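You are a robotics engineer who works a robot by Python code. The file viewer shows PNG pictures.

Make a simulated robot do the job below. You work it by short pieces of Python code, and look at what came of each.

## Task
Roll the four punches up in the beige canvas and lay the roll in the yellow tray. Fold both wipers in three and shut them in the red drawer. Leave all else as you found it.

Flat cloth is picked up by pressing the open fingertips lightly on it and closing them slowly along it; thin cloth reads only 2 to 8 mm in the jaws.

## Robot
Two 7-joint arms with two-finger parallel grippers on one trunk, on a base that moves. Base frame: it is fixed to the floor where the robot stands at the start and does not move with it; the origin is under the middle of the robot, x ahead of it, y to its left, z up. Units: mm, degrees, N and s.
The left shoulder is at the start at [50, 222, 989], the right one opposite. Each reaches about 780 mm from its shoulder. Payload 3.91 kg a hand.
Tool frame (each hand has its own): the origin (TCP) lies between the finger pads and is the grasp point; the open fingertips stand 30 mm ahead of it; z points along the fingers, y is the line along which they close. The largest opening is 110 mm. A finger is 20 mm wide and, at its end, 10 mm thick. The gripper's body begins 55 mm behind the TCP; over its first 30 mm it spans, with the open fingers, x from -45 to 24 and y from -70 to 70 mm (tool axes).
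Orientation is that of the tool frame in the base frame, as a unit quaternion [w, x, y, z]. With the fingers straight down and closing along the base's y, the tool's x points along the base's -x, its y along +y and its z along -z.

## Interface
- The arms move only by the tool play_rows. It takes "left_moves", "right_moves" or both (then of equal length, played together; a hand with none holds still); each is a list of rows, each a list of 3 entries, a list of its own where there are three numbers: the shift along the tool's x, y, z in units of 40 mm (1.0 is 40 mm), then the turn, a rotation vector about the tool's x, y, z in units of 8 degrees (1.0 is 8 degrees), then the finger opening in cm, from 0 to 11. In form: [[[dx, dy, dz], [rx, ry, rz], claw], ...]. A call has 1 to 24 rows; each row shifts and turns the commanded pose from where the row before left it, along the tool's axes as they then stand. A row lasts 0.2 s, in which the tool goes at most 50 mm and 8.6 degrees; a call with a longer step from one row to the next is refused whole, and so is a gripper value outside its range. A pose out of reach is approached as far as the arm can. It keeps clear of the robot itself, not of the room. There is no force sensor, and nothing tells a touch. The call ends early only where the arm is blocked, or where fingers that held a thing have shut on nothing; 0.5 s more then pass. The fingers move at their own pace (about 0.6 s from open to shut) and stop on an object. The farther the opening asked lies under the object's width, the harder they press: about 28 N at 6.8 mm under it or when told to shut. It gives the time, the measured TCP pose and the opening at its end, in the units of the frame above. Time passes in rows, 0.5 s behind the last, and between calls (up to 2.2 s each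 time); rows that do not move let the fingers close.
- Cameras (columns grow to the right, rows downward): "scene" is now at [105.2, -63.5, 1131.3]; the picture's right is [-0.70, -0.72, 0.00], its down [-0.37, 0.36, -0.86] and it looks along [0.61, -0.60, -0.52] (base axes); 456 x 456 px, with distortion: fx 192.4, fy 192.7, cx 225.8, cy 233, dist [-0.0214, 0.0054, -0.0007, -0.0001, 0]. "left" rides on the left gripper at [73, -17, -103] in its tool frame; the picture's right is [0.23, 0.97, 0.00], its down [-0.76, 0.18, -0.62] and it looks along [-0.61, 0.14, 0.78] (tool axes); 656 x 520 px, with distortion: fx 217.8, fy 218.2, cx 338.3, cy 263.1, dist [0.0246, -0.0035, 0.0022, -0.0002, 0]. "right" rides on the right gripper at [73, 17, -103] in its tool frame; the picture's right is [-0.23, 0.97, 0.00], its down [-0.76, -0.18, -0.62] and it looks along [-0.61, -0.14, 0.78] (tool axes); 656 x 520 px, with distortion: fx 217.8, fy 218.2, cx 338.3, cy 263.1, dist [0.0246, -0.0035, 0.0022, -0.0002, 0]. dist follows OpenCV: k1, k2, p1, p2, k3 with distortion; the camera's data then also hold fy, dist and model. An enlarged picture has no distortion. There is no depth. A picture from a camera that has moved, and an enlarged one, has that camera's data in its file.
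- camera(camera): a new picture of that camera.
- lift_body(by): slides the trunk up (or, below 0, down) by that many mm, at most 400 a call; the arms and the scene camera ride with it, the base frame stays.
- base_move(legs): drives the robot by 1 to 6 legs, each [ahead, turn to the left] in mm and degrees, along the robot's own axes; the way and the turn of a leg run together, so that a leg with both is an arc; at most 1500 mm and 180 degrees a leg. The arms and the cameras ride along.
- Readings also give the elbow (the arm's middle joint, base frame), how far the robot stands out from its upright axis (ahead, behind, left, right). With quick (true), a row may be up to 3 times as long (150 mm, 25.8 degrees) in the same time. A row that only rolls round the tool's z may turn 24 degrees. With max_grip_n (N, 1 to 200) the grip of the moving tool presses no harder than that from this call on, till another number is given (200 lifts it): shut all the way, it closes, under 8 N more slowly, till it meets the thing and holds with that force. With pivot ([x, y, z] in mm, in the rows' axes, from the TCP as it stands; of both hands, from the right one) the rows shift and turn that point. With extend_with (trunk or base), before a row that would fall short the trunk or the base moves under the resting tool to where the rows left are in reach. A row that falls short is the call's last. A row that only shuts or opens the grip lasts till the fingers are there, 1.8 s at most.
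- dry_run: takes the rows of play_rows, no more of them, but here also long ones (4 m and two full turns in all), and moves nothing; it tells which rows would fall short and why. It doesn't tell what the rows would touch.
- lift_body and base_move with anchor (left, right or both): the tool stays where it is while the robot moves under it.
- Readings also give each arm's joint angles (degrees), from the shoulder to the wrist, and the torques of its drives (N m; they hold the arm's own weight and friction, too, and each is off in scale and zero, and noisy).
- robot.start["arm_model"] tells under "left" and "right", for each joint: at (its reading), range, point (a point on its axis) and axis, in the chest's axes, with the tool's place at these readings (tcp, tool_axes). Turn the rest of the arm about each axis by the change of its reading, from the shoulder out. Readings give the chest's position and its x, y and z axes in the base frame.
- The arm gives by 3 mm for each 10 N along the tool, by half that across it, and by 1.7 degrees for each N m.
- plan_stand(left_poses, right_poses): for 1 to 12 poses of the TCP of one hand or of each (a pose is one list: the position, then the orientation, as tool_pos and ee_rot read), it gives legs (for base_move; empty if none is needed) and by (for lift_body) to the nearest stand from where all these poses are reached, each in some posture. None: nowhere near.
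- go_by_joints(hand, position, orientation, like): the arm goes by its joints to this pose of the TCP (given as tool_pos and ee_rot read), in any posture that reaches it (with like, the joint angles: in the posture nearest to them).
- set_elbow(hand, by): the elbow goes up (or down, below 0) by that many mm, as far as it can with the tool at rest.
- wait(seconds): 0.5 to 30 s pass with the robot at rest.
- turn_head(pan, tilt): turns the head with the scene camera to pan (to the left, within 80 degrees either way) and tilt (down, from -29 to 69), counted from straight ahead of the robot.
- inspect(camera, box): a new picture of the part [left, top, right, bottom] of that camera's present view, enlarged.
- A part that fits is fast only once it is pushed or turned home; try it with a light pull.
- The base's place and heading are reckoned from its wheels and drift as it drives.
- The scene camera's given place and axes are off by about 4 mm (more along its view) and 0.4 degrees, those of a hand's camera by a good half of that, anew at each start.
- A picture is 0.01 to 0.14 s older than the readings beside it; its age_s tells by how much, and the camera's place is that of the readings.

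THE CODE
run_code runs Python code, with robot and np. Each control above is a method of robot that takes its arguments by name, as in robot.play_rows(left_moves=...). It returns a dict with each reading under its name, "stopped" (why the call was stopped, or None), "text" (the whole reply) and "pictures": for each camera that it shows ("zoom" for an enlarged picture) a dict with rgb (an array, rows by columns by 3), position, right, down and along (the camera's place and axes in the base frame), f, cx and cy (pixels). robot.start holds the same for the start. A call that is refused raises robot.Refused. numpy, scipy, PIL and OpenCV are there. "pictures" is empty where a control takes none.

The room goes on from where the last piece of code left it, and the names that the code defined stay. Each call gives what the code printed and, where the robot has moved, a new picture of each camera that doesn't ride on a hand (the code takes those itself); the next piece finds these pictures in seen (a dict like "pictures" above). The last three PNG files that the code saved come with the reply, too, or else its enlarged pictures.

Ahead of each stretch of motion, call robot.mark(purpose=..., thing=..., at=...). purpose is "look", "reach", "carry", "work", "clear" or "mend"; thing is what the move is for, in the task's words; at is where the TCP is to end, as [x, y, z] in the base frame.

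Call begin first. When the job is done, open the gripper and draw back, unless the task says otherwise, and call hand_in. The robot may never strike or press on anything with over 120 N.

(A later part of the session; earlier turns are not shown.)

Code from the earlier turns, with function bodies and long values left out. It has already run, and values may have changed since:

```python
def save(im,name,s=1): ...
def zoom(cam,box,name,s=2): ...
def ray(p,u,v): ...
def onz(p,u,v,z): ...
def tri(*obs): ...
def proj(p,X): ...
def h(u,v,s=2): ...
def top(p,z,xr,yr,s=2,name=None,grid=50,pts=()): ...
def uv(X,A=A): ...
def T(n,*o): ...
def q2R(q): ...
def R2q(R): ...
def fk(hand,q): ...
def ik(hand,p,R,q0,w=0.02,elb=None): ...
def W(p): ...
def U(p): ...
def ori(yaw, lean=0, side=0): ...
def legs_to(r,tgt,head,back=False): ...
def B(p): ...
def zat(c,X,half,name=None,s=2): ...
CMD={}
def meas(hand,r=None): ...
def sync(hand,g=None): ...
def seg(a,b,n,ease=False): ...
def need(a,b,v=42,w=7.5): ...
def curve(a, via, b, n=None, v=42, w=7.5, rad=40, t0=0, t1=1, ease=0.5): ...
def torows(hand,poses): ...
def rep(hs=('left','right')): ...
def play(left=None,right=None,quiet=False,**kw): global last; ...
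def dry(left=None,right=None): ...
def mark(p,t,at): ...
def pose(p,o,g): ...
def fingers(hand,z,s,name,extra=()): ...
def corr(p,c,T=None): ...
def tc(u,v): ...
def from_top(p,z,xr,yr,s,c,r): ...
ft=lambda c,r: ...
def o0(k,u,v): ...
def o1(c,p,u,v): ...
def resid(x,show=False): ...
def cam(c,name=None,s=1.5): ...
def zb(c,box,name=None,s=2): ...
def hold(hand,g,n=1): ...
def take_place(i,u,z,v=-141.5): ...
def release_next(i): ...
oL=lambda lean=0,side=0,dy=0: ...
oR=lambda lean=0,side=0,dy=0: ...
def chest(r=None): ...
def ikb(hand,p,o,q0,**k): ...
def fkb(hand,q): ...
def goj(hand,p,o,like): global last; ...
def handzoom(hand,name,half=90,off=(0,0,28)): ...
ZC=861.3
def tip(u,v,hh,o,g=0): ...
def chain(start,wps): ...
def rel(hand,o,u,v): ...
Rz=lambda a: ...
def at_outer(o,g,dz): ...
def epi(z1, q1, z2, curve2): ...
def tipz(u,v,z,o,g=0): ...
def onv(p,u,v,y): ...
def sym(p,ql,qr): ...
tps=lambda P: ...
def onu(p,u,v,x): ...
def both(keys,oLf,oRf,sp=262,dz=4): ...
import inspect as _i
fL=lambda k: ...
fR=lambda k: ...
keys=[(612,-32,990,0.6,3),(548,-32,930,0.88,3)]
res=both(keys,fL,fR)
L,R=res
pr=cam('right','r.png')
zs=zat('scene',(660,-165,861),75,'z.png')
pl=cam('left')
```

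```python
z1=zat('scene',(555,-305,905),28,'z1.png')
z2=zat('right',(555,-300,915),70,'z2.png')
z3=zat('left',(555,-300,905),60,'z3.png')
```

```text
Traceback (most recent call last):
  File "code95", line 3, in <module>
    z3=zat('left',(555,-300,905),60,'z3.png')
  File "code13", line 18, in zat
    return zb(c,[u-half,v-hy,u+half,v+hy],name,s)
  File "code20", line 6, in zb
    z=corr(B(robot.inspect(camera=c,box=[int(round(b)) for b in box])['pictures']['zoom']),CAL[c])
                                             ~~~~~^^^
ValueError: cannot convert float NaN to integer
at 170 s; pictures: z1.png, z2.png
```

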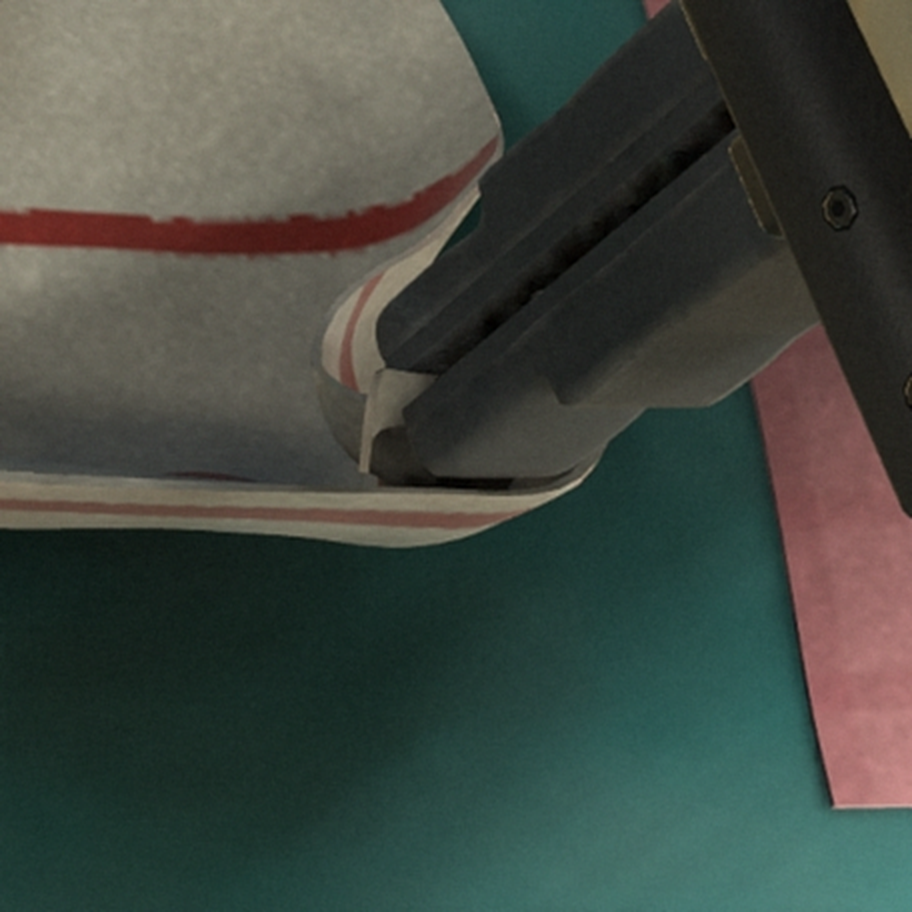

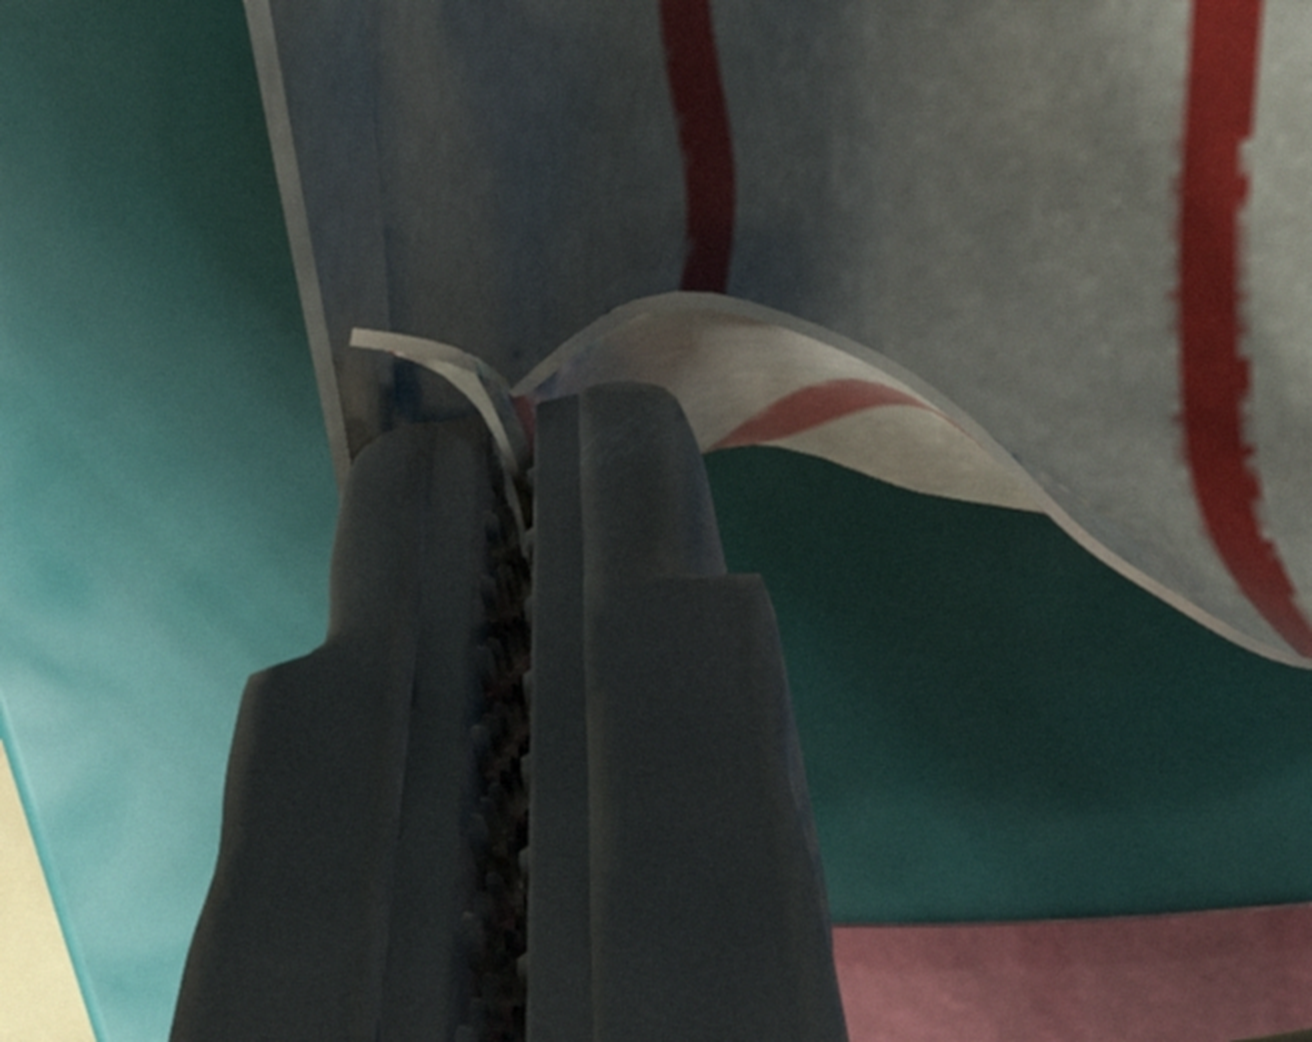

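```python
am=robot.start['arm_model']
print([ (np.round(j['range'])) for j in am['right']['joints']] if 'joints' in am['right'] else am['right'].keys())
qR=np.array([95.6, 65.4, -105.0, 136.3, 85.8, -71.7, 156.5]); qL=np.array([121.1, 16.9, -127.6, 135.8, -102.1, 55.3, 27.1])
for (u,v,z,o) in [(515,-296,897,ori(100,2,-10)),(500,-345,885,ori(115,2,-10)),(490,-325,861,ori(180,0,0)),(490,-325,861,ori(180,-12,0)),(490,-325,861,ori(270,0,0)),(490,-325,861,ori(100,0,0))]:
    P=tipz(u,v,z,o)
    print((u,v,z), ikb('right',P[0],P[1],qR))
for (u,v,z,o) in [(510,-32,895,ori(-90,15,0)),(500,-32,875,ori(-90,15,0)),(500,-32,875,ori(-90,25,0))]:
    P=tipz(u,v,z,o)
    print((u,v,z), ikb('left',P[0],P[1],qL))
```

```text
dict_keys(['at', 'range', 'point', 'axis', 'slides', 'tcp', 'tool_axes'])
(515, -296, 897) (array([  90. ,   68.6, -110.1,  141.1,   75. ,  -67.4,  154. ]), 0.0, array([ 176., -492.,   -7.]))
(500, -345, 885) (array([  89.1,   81.8, -112.9,  141.8,   74. ,  -65.9,  126.3]), 0.0, array([ 110., -514.,   -9.]))
(490, -325, 861) (array([  93.3,   63.9, -123.7,  141.8,   65.9,  -70.4,   81.5]), 0.0, array([ 196., -482.,   -3.]))
(490, -325, 861) (array([  89.5,   61. , -116.5,  132.4,   83. ,  -74.2,   70.9]), 0.0, array([ 210., -474.,  -10.]))
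(490, -325, 861) (array([ 105.6,   58.8, -137.5,  141.8,   66.9,  -63.1,   -5. ]), 0.0, array([ 214., -470.,   30.]))
(490, -325, 861) (array([  86. ,   65.7, -115.6,  141.8,   65.2,  -73.8,  159.9]), 0.0, array([ 188., -486.,  -18.]))
(510, -32, 895) (array([ 113. ,   11.6, -129.2,  140.4, -115.8,   60.7,   43.1]), 0.0, array([326., 267., 103.]))
(500, -32, 875) (array([ 108. ,   10. , -130.8,  140.2, -121.2,   63.1,   47. ]), 0.0, array([335., 259.,  79.]))
(500, -32, 875) (array([ 103.6,    4.2, -131.8,  143.5, -132. ,   76.4,   59.1]), 0.0, array([343., 229.,  57.]))
at 170 s; pictures: none, as the robot has not moved
```

```python
L=chain(CMD['left'],[(tipz(522,-32,908,ori(-90,15,0)),1),(tipz(506,-32,890,ori(-90,16,0)),2),(tipz(506,-32,890,ori(-90,16,0)),1),(tipz(503,-32,884,ori(-90,16,0)),6)])
R=chain(CMD['right'],[(tipz(526,-297,912,ori(99,2,-9)),1),(tipz(512,-302,893,ori(101,2,-9)),2),(tipz(512,-302,893,ori(101,2,-9),24),1),
   (tipz(500,-345,880,ori(108,1,-8),30),3),(tipz(496,-362,895,ori(116,0,-5),34),1),(tipz(497,-360,935,ori(140,0,0),38),2)])
print(len(L),len(R))
dry(left=L,right=R)
```

```text
10 10
10 rows: right hand would fall short: row 10 (row 10: joint 4 at its end (1 is at the shoulder); short by 6.0 mm and 3.0 degrees; the last pose is in reach with the trunk moved by 50.0 mm; with extend_with the robot looks for a place from which the rows are in reach)
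at 170 s; pictures: scene
```

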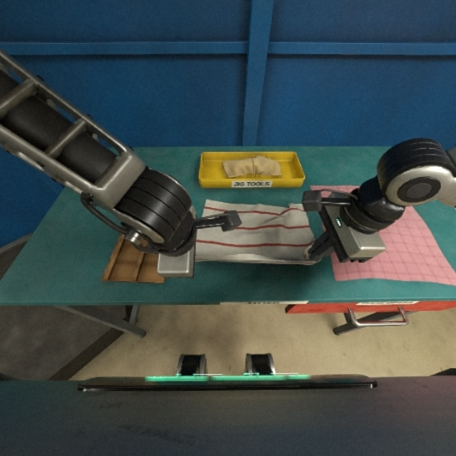

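```python
R=chain(CMD['right'],[(tipz(526,-297,912,ori(99,2,-9)),1),(tipz(512,-302,893,ori(101,1,-9)),2),(tipz(512,-302,893,ori(101,1,-9),24),1),
   (tipz(500,-345,880,ori(108,-2,-8),30),3),(tipz(496,-362,895,ori(114,-5,-5),34),1),(tipz(497,-360,925,ori(128,-10,-2),38),2)])
d=robot.dry_run(left_moves=torows('left',L) if False else None) if False else None
dry(left=L,right=R)
```

```text
10 rows: every row is in reach
at 170 s; pictures: scene
```

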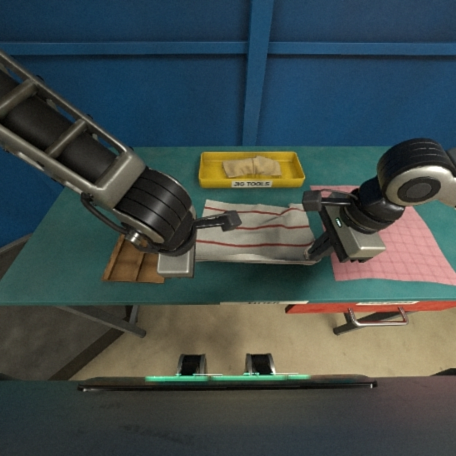

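```python
mark('work','striped wiper',(497,-360,955))
play(left=L,right=R)
pr=cam('right','r.png')
zs=zat('scene',(620,-185,861),95,'z.png')
top(pr,ZC,(440,820),(-420,-100),2.5,'t2.png')
```

```text
left at [493.7 -31.7 913.3] err [-1.   0.3  0.5] [0.  0.3 0.1] w 1.9 q [111.8, 8.5, -131.2, 141.1, -119.8, 61.0, 48.5] tq [7.74, 1.43, 3.36, 1.01, -0.09, 0.28, 0.01] elb [ 569.  145. 1286.]
right at [ 502.2 -361.1  955.4] err [ 0.  -0.1  0.9] [ 0.1 -0.1 -0.2] w 38.2 q [98.4, 74.2, -110.4, 136.3, 92.5, -82.8, 112.6] tq [6.53, -1.63, 3.96, 0.74, 0.09, 0.1, 0.02] elb [ 385. -609. 1196.]
t 176.9 chest [ 237.8 -105.1 1188. ] stopped None
at 177 s; pictures: scene, r.png, z.png, t2.png
```

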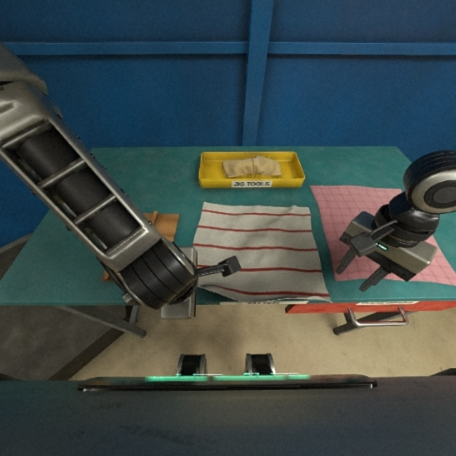

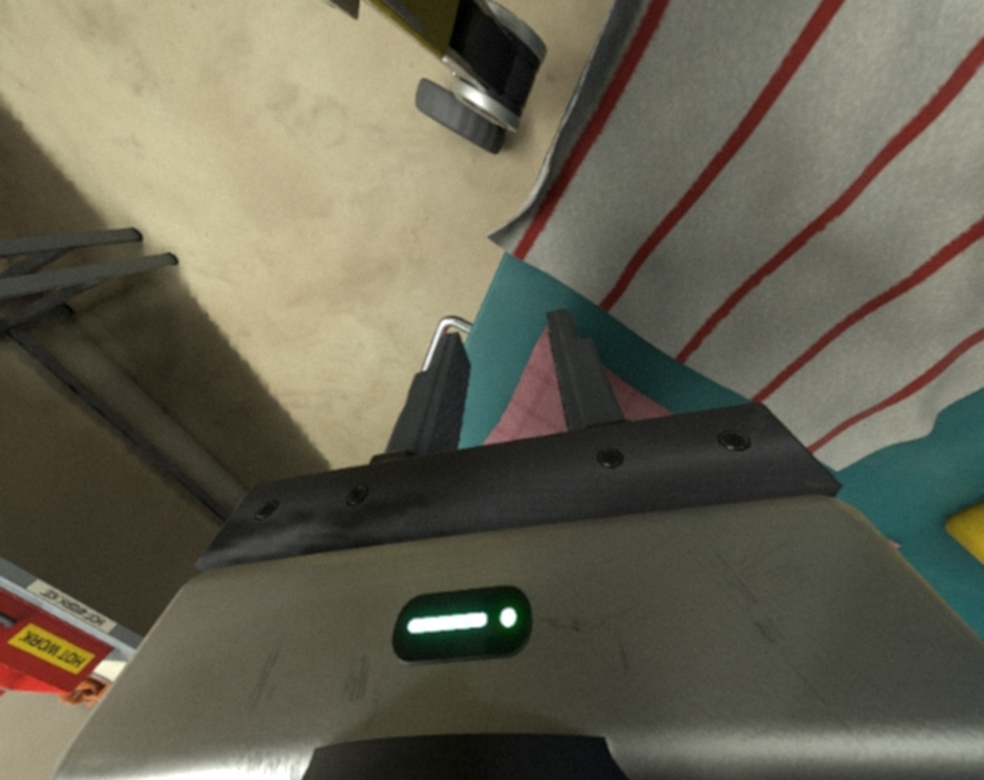

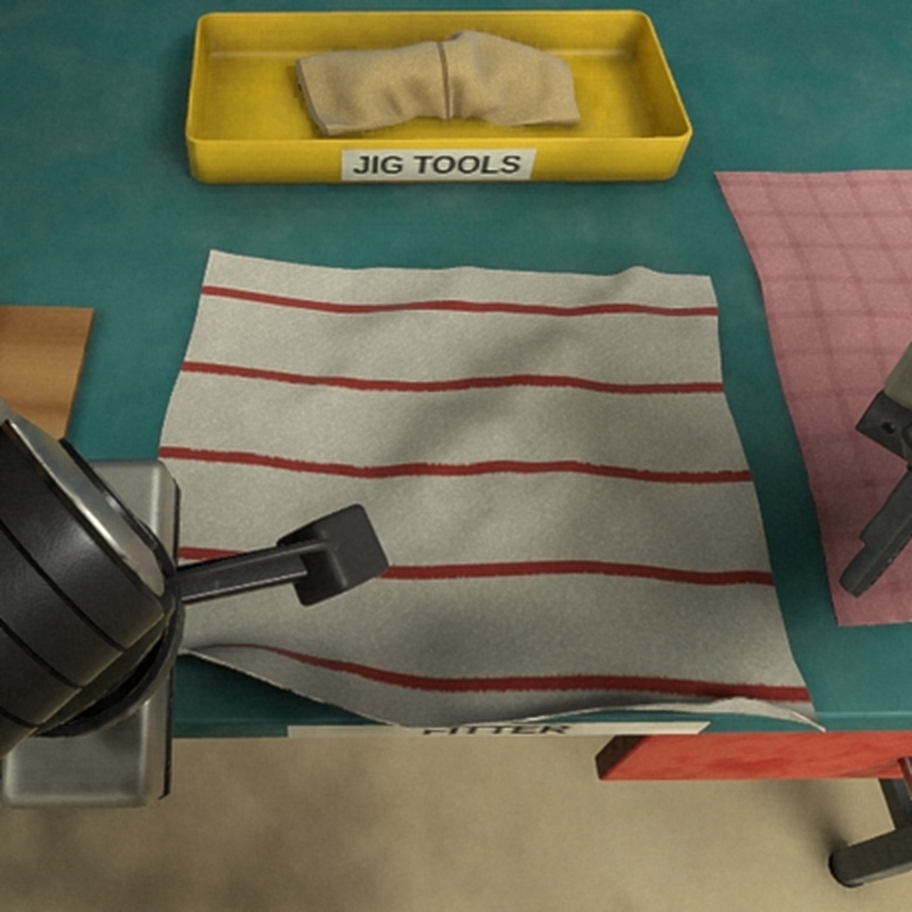

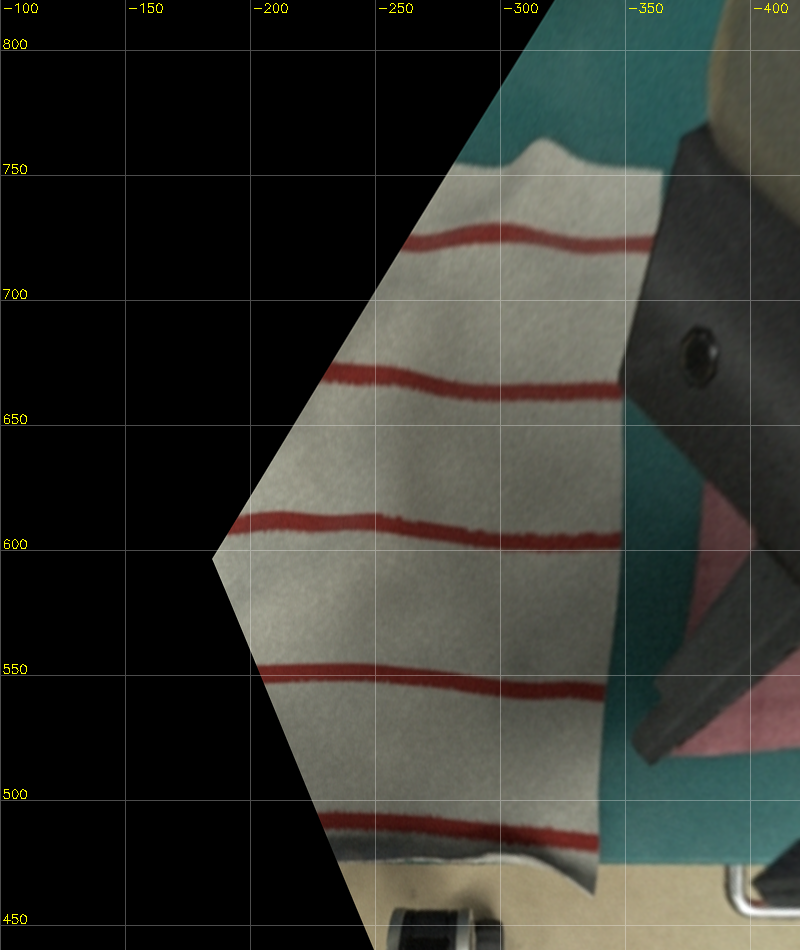

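```python
z1=zat('scene',(478,-290,870),36,'z1.png')
z2=zat('right',(475,-300,870),70,'z2.png',s=1.5)
print(z1['rgb'].shape,z2['rgb'].shape)
```

```text
(456, 456, 3) (521, 656, 3)
at 177 s; pictures: z1.png, z2.png
```

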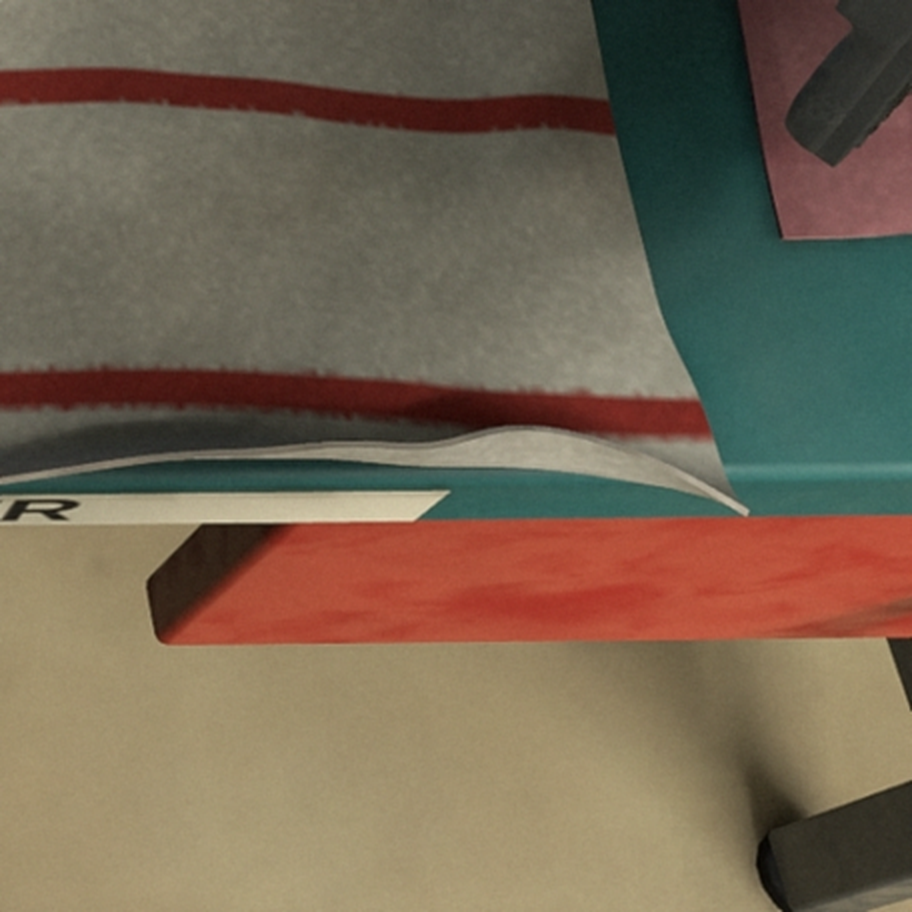

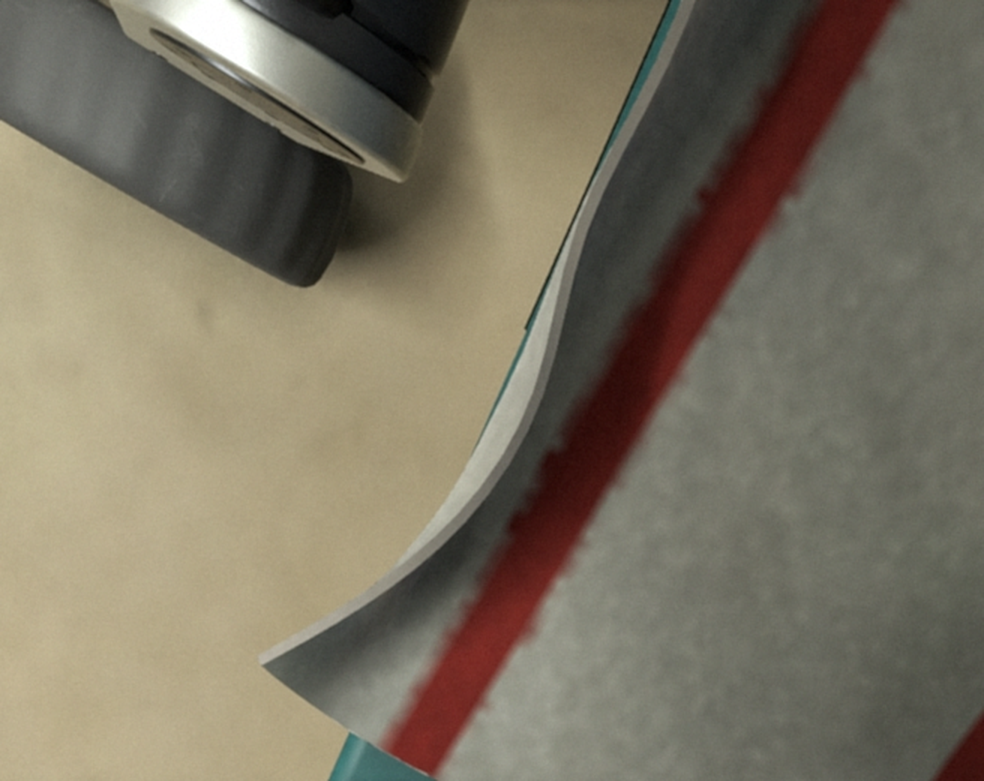

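```python
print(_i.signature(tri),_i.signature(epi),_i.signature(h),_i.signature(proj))
print(z1['position'],z2['position'])
try:
    print(tri([(z1,*h(747,513,2)),(z2,*h(262,660,1.5))]))
except Exception as e:
    print('err',e)
    try: print(tri(z1,h(747,513,2),z2,h(262,660,1.5)))
    except Exception as e: print('err',e)
# crest: for points on the scene edge, list where they'd fall in the hand picture per height
for px in [(700,485),(650,460),(600,440),(530,426),(430,442),(300,445)]:
    out=[]
    for z in (870,875,880,885,890):
        X=onz(z1,*h(*px,2),z); q=np.array(proj(z2,X))*1.5
        out.append((z,np.round(X[:2]).tolist(),np.round(q).tolist()))
    print(px,out)
```

```text
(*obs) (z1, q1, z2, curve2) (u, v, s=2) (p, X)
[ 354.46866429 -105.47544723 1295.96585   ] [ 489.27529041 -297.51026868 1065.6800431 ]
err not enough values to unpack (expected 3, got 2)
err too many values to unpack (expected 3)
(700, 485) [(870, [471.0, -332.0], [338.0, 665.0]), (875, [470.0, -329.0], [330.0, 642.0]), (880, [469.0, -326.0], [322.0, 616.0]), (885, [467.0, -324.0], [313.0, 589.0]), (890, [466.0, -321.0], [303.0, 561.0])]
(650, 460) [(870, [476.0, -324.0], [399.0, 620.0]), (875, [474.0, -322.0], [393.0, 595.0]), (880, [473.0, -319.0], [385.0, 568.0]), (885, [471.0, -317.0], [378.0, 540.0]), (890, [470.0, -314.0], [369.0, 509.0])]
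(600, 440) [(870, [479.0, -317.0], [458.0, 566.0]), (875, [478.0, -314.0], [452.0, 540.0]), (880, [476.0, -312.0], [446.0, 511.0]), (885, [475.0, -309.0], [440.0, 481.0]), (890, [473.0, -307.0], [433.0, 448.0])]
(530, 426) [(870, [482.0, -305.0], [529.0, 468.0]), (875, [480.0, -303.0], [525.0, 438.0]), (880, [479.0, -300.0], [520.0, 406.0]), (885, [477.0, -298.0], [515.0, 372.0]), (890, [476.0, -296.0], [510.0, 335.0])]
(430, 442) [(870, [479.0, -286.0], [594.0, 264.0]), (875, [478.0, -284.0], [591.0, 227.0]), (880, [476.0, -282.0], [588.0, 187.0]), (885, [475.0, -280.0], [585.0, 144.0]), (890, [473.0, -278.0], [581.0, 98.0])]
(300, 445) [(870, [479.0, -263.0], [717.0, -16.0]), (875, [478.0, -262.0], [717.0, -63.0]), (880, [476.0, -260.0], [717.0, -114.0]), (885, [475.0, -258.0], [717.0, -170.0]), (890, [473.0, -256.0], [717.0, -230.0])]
at 177 s; pictures: none, as the robot has not moved
```

```python
oG=ori(99,-6,-4)
R=chain(CMD['right'],[(tipz(484,-330,905,ori(108,-8,-4),34),3),(tipz(477,-319,885,oG,32),2),(tipz(477,-318,863.6,oG,32),2)])
dry(right=R)
P=R[-1]; print(ikb('right',P[0],P[1],np.array([98.4, 74.2, -110.4, 136.3, 92.5, -82.8, 112.6])))
print(am['right']['range'])
```

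```text
7 rows: every row is in reach
(array([  85.4,   67.3, -113.7,  140. ,   73.9,  -71.6,  154.9]), 0.0, array([ 181., -490.,  -19.]))
[[-66.0, 170.0], [-23.0, 147.0], [-147.0, 147.0], [2.0, 144.0], [-164.0, 164.0], [-115.0, 115.0], [-172.0, 172.0]]
at 177 s; pictures: scene
```

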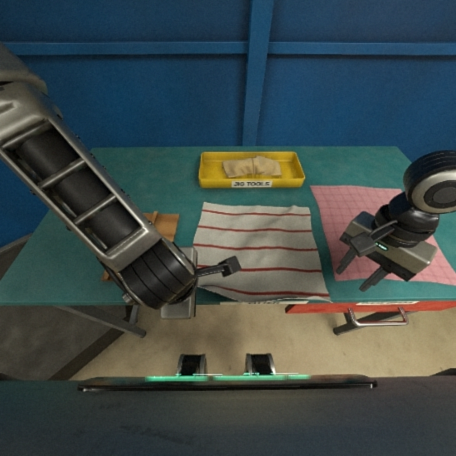

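```python
mark('reach','striped wiper',(480,-320,893))
play(right=R)
handzoom('right','z2.png',60)
z1=zat('scene',(478,-305,870),36,'z1.png')
```

```text
right at [ 480.  -319.2  894.3] err [-0.1  0.9  0.9] [-0.1 -0.   0. ] w 32.1 q [86.2, 66.9, -114.4, 140.1, 74.1, -71.5, 155.2] tq [7.39, 0.44, 3.5, 2.06, 0.08, 0.13, 0.03] elb [ 419. -595. 1171.]
t 178.7 chest [ 237.6 -105.  1188.1] stopped None
at 179 s; pictures: scene, z2.png, z1.png
```

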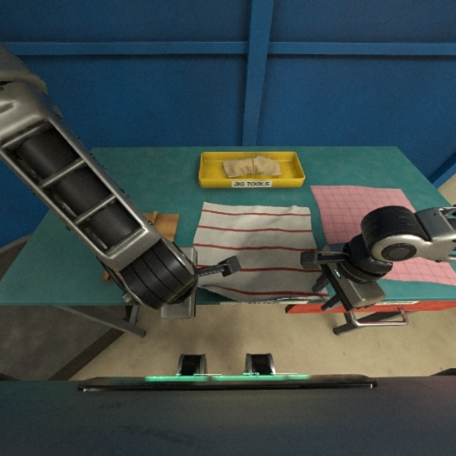

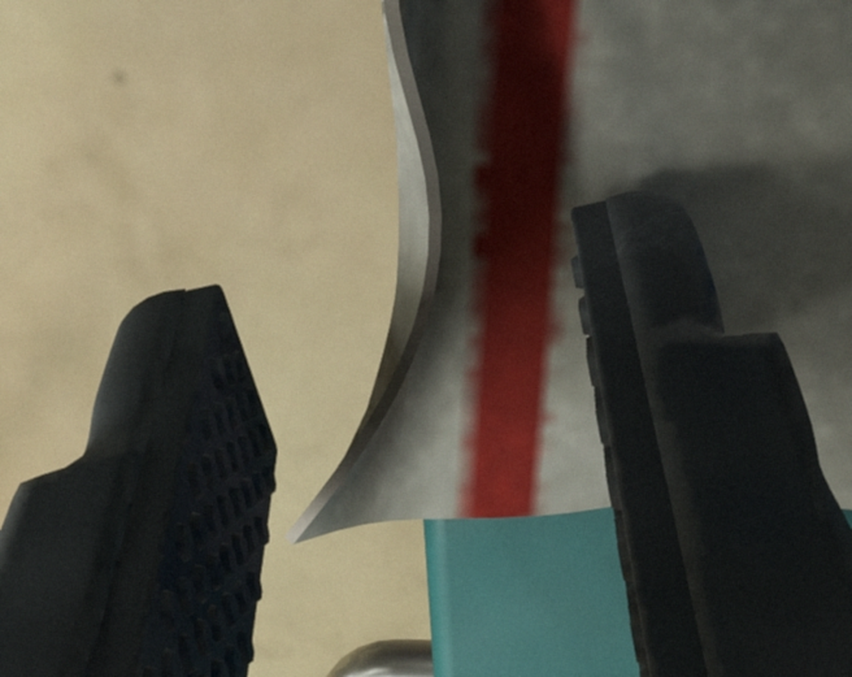

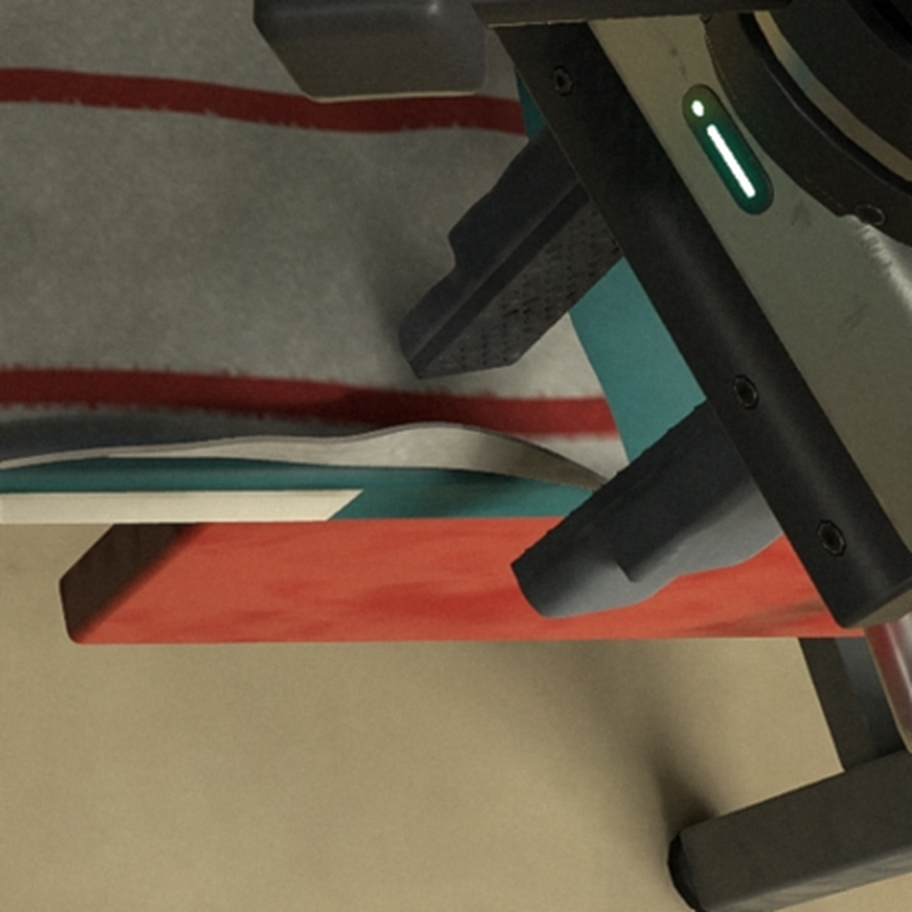

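```python
R=chain(CMD['right'],[(tipz(478,-319,862.3,oG,20),1),(tipz(480,-319,862,oG,0),2)])
R+=[R[-1]]
play(right=R)
handzoom('right','z2.png',60)
ps=cam('scene')
zs=zat('scene',(620,-185,861),95)
top(zs,ZC,(440,820),(-400,30),2.2,'t.png')
pl=cam('left')
handzoom('left','z3.png',70)
```

```text
right at [ 482.5 -321.   892.8] err [-0.6  0.   1. ] [-0.  -0.1  0.1] w 2.2 q [86.1, 67.1, -114.4, 139.5, 74.1, -71.3, 154.4] tq [7.29, -0.45, 3.21, 1.39, 0.02, 0.08, -0.03] elb [ 418. -595. 1171.]
t 179.6 chest [ 237.6 -105.  1188. ] stopped None
at 180 s; pictures: scene, z2.png, t.png, z3.png
```

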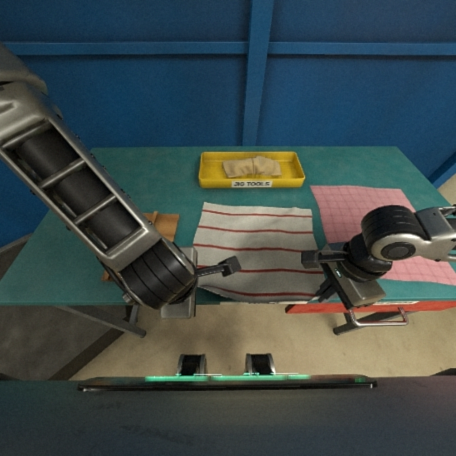

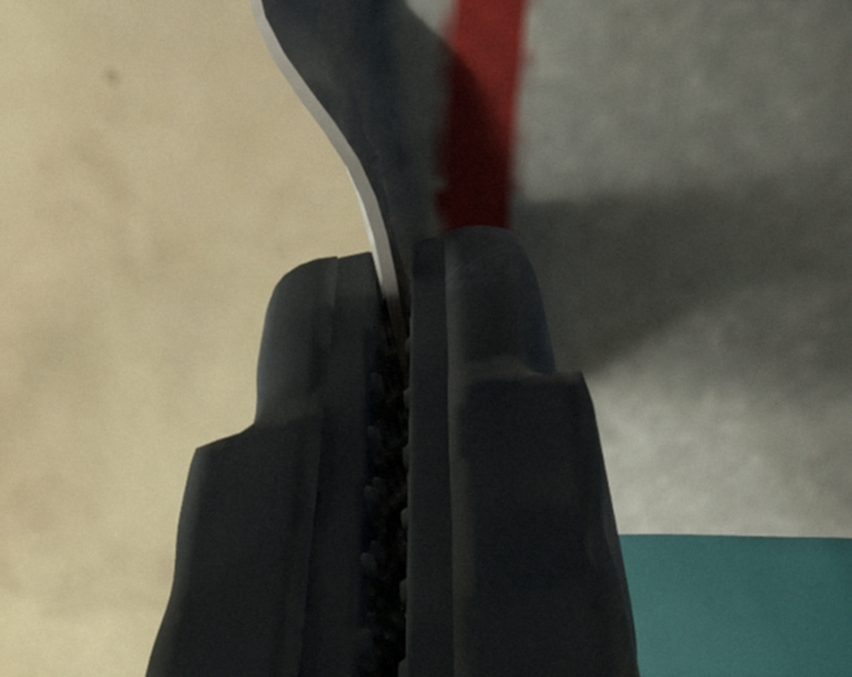

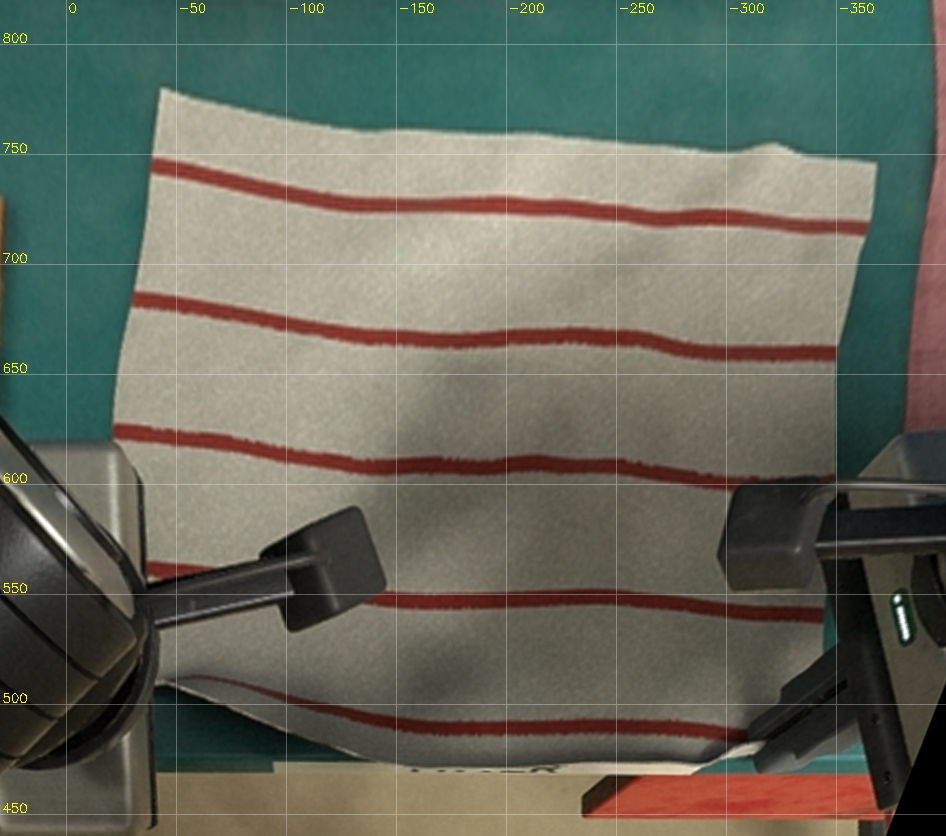

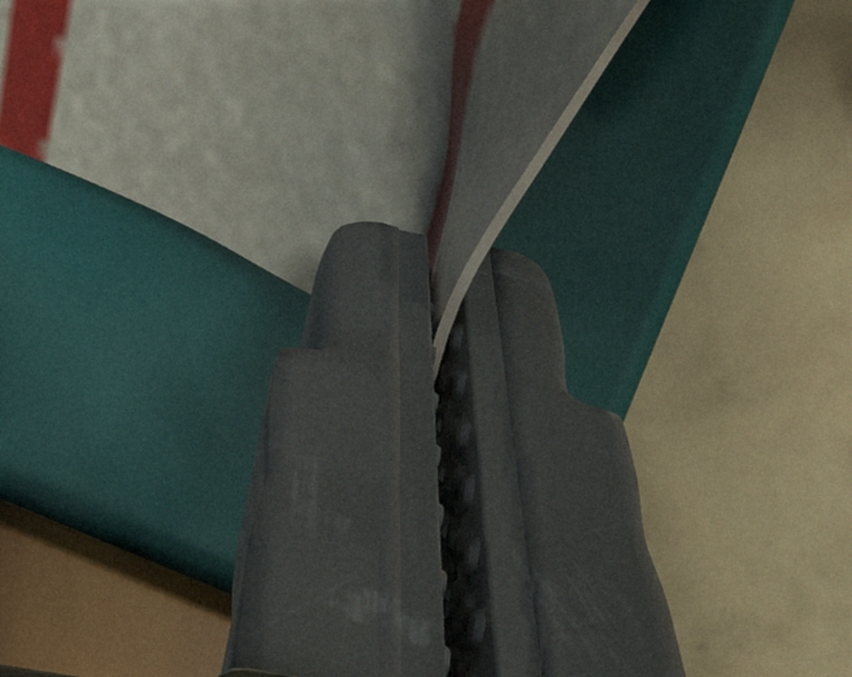

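```python
L=chain(CMD['left'],[(tip(512,-33,36,ori(-91,10,0)),1),(tip(538,-36,58,ori(-92,1,0)),2),(tip(575,-41,68,ori(-94,-10,0)),2),(tip(615,-45,50,ori(-95,-22,0)),2),(tip(648,-49,17,ori(-95,-33,0)),3)])
R=chain(CMD['right'],[(tip(486,-320,25,ori(98,-8,-4)),1),(tip(513,-322,56,ori(94,-11,-3)),2),(tip(551,-326,68,ori(90,-17,-2)),2),(tip(592,-330,50,ori(87,-25,0)),2),(tip(625,-333,17,ori(85,-33,0)),3)])
dry(left=L,right=R)
print(ikb('left',L[-1][0],L[-1][1],qL)); print(ikb('right',R[-1][0],R[-1][1],np.array([86.1, 67.1, -114.4, 139.5, 74.1, -71.3, 154.4])))
```

```text
10 rows: every row is in reach
(array([  84.5,   10.8, -107.3,   62. ,  -60.8,   93. ,  -47. ]), 0.0, array([344., 259., -34.]))
(array([  82.7,   39. , -102.8,   79.9,  108.8,  -97.3,  134.7]), 0.0, array([ 291., -394.,  -35.]))
at 180 s; pictures: scene
```

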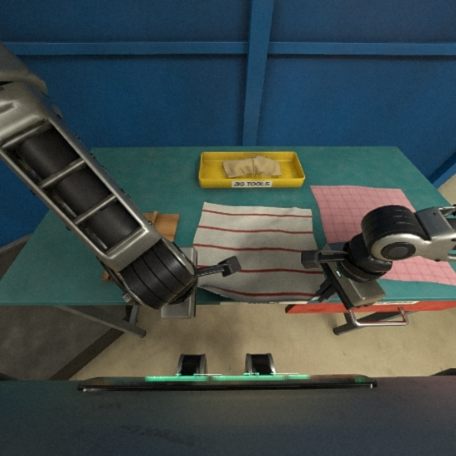

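```python
mark('work','striped wiper',(653,-191,903))
play(left=L,right=R)
zs=zat('scene',(640,-190,861),85,'z.png')
top(zs,ZC+3,(480,820),(-400,30),2.2,'t.png')
pr=cam('right','r.png')
```

```text
left at [663.6 -48.2 903.5] err [-0.8  0.8  0. ] [-0.2 -0.   0.2] w 1.9 q [90.5, 8.4, -119.7, 62.2, -49.6, 87.0, -50.9] tq [12.84, -0.19, 4.65, -0.92, 0.6, 0.47, -0.03] elb [ 585.  142. 1182.]
right at [ 640.8 -332.6  903.8] err [-0.5  0.4  0.3] [ 0.1  0.1 -0. ] w 2.0 q [86.6, 38.0, -109.3, 79.7, 112.6, -94.1, 133.3] tq [14.5, 0.32, 4.99, -0.17, 0.28, -0.23, 0.03] elb [ 532. -496. 1168.]
t 182.2 chest [ 237.5 -105.  1189.5] stopped None
at 182 s; pictures: scene, z.png, t.png, r.png
```

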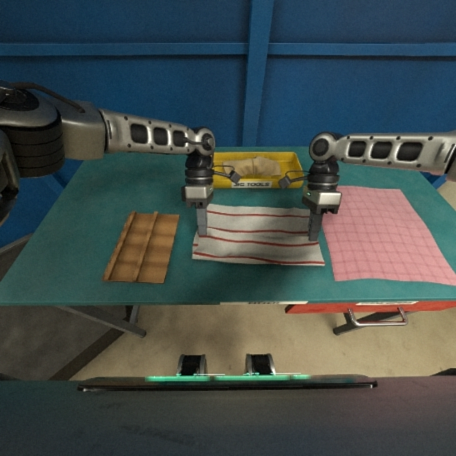

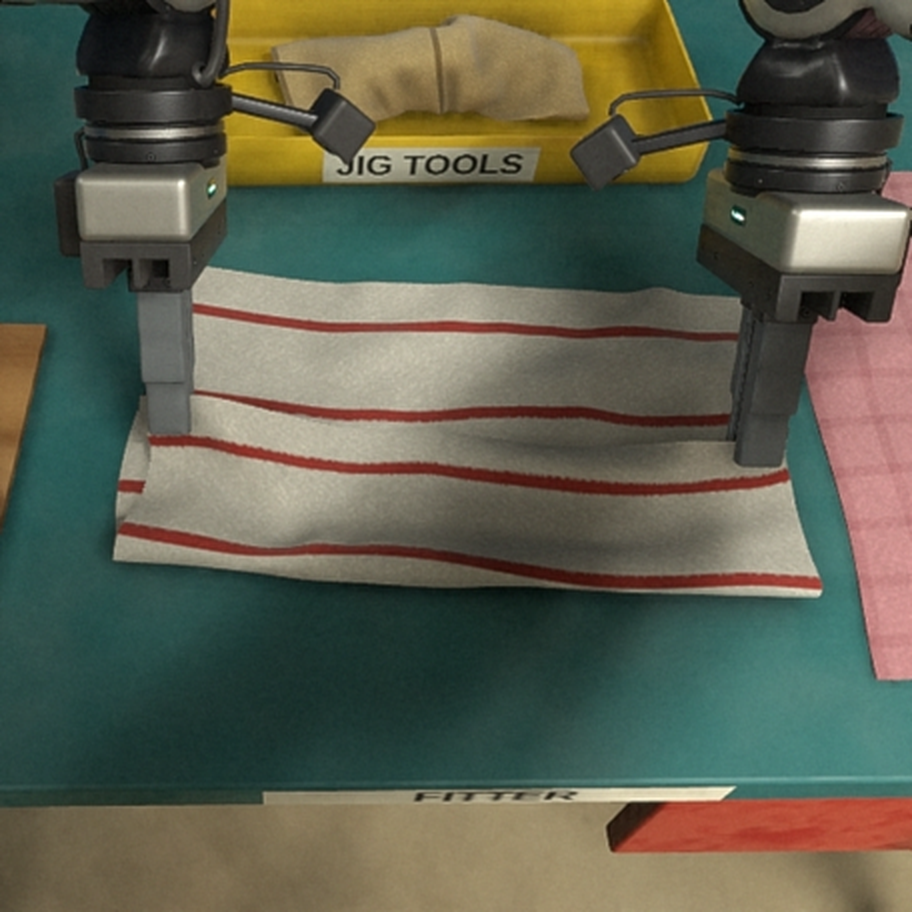

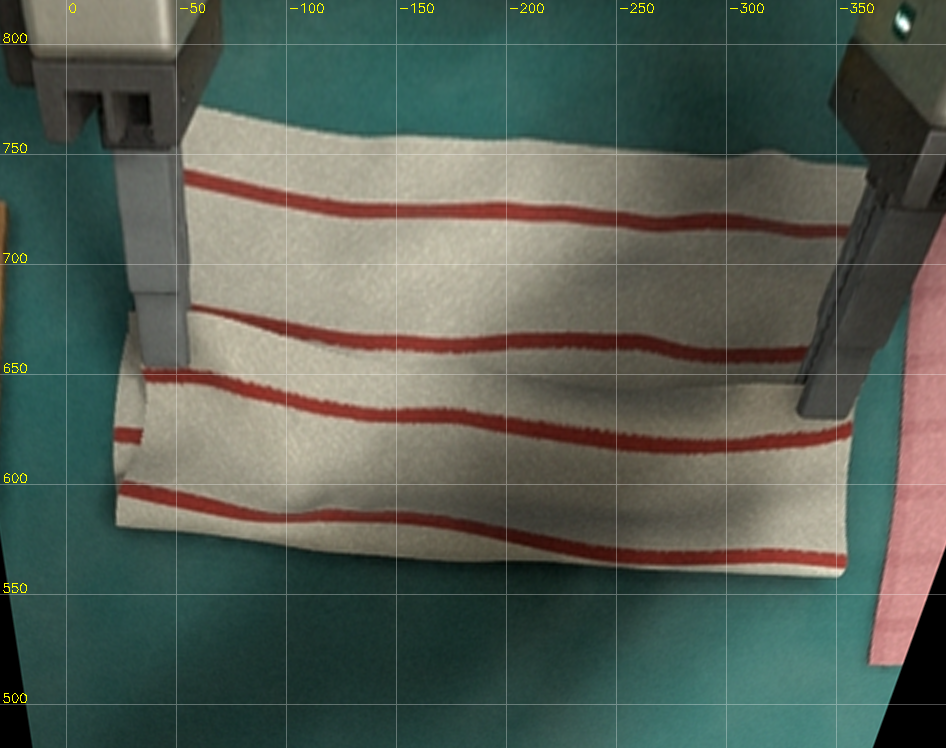

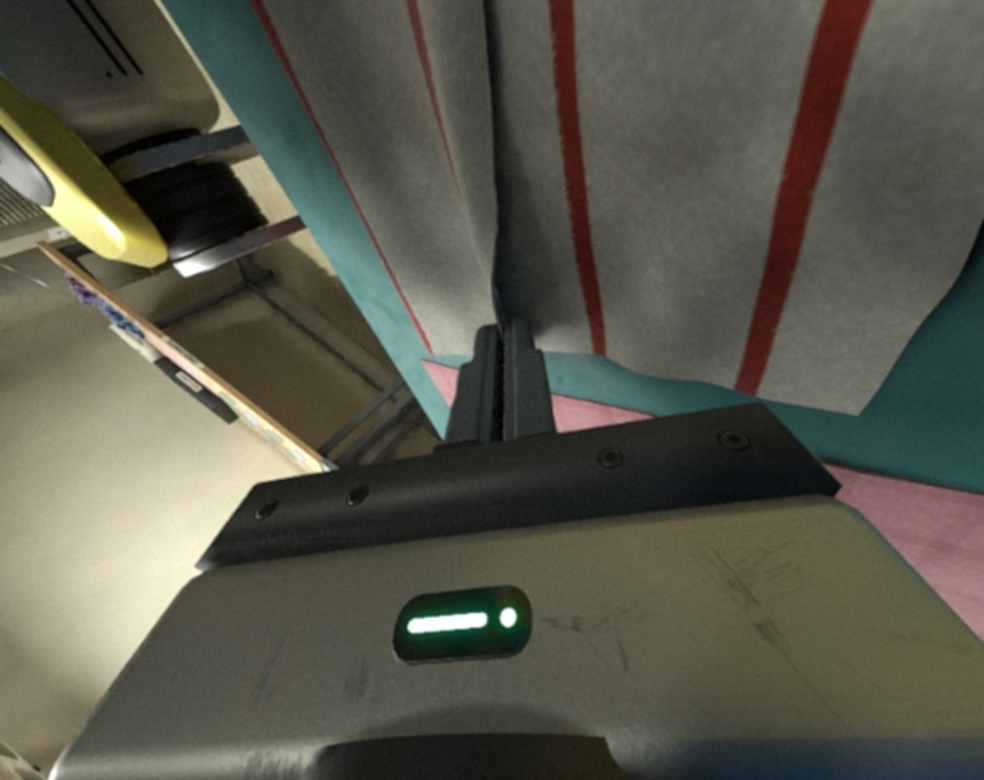

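```python
oLa=ori(-95,-33,0); oRa=ori(85,-33,0)
oLp=ori(-10,0,0); oRp=ori(175,0,0)
a=tip(644,-40,15,oLa); b=tip(622,-333,15,oRa)
L=chain(CMD['left'],[(a,1),(tip(645,-40,17,oLa,16),1),(tip(664,-41,42,ori(-93,-30,0),22),1),(tip(684,-44,58,ori(-87,-26,0),30),1),(tip(754,-69,40,oLp,38),10)])
R=chain(CMD['right'],[(b,1),(tip(623,-333,17,oRa,16),1),(tip(642,-334,42,ori(87,-30,0),22),1),(tip(662,-335,58,ori(93,-26,0),30),1),(tip(732,-338,40,oRp,38),10)])
from scipy.spatial.transform import Rotation as Rot
def steps(hand,S):
    prev=CMD[hand]; o=[]
    for P in S:
        try: ang=np.degrees((prev[1].inv()*P[1]).magnitude())
        except Exception: ang=np.degrees(Rot.from_matrix(np.array(prev[1]).T@np.array(P[1])).magnitude())
        o.append((round(float(np.linalg.norm(np.array(P[0])-np.array(prev[0]))),1),round(float(ang),1))); prev=P
    return o
print(steps('left',L)); print(steps('right',R))
```

```text
[(10.0, 0.0), (2.2, 0.0), (31.3, 3.6), (25.0, 7.2), (6.4, 8.1), (6.4, 8.1), (6.4, 8.1), (6.4, 8.1), (6.4, 8.1), (6.4, 8.1), (6.4, 8.1), (6.4, 8.1), (6.4, 8.1), (6.4, 8.1)]
[(3.6, 0.0), (2.2, 0.0), (31.3, 3.6), (24.9, 7.2), (5.9, 8.5), (5.9, 8.5), (5.9, 8.5), (5.9, 8.5), (5.9, 8.5), (5.9, 8.5), (5.9, 8.5), (5.9, 8.5), (5.9, 8.5), (5.9, 8.5)]
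at 182 s; pictures: none, as the robot has not moved
```

```python
mark('work','striped wiper',(649,-187,901))
play(left=L[:1],right=R[:1],quiet=True) if False else None
mark('reach','striped wiper',(743,-203,931))
play(left=L,right=R)
zs=zat('scene',(670,-195,861),85,'z.png')
top(zs,ZC+1,(520,820),(-400,30),2.2,'t.png')
pl=cam('left'); pr=cam('right')
a=top(pl,ZC,(620,820),(-170,10),3,None); b=top(pr,ZC,(600,800),(-410,-230),3,None)
print(type(a))
```

```text
left at [753.5 -67.4 931.4] err [-0.5  1.6  0.1] [-0.2  0.1  0.2] w 36.2 q [102.8, 5.9, -126.7, 69.2, -62.7, 63.2, 42.8] tq [13.9, 1.19, 4.79, -1.57, 0.15, 0.09, 0.02] elb [ 581.  130. 1243.]
right at [ 732.2 -337.6  932. ] err [0.2 0.4 0.7] [0.2 0.1 0.2] w 39.1 q [90.6, 43.3, -103.4, 87.5, 91.2, -77.0, 48.6] tq [14.54, 0.05, 5.54, -0.03, 0.06, -0.03, 0.03] elb [ 516. -518. 1186.]
t 185.6 chest [ 237.8 -105.1 1188.5] stopped None
<class 'numpy.ndarray'>
at 186 s; pictures: scene, z.png, t.png
```

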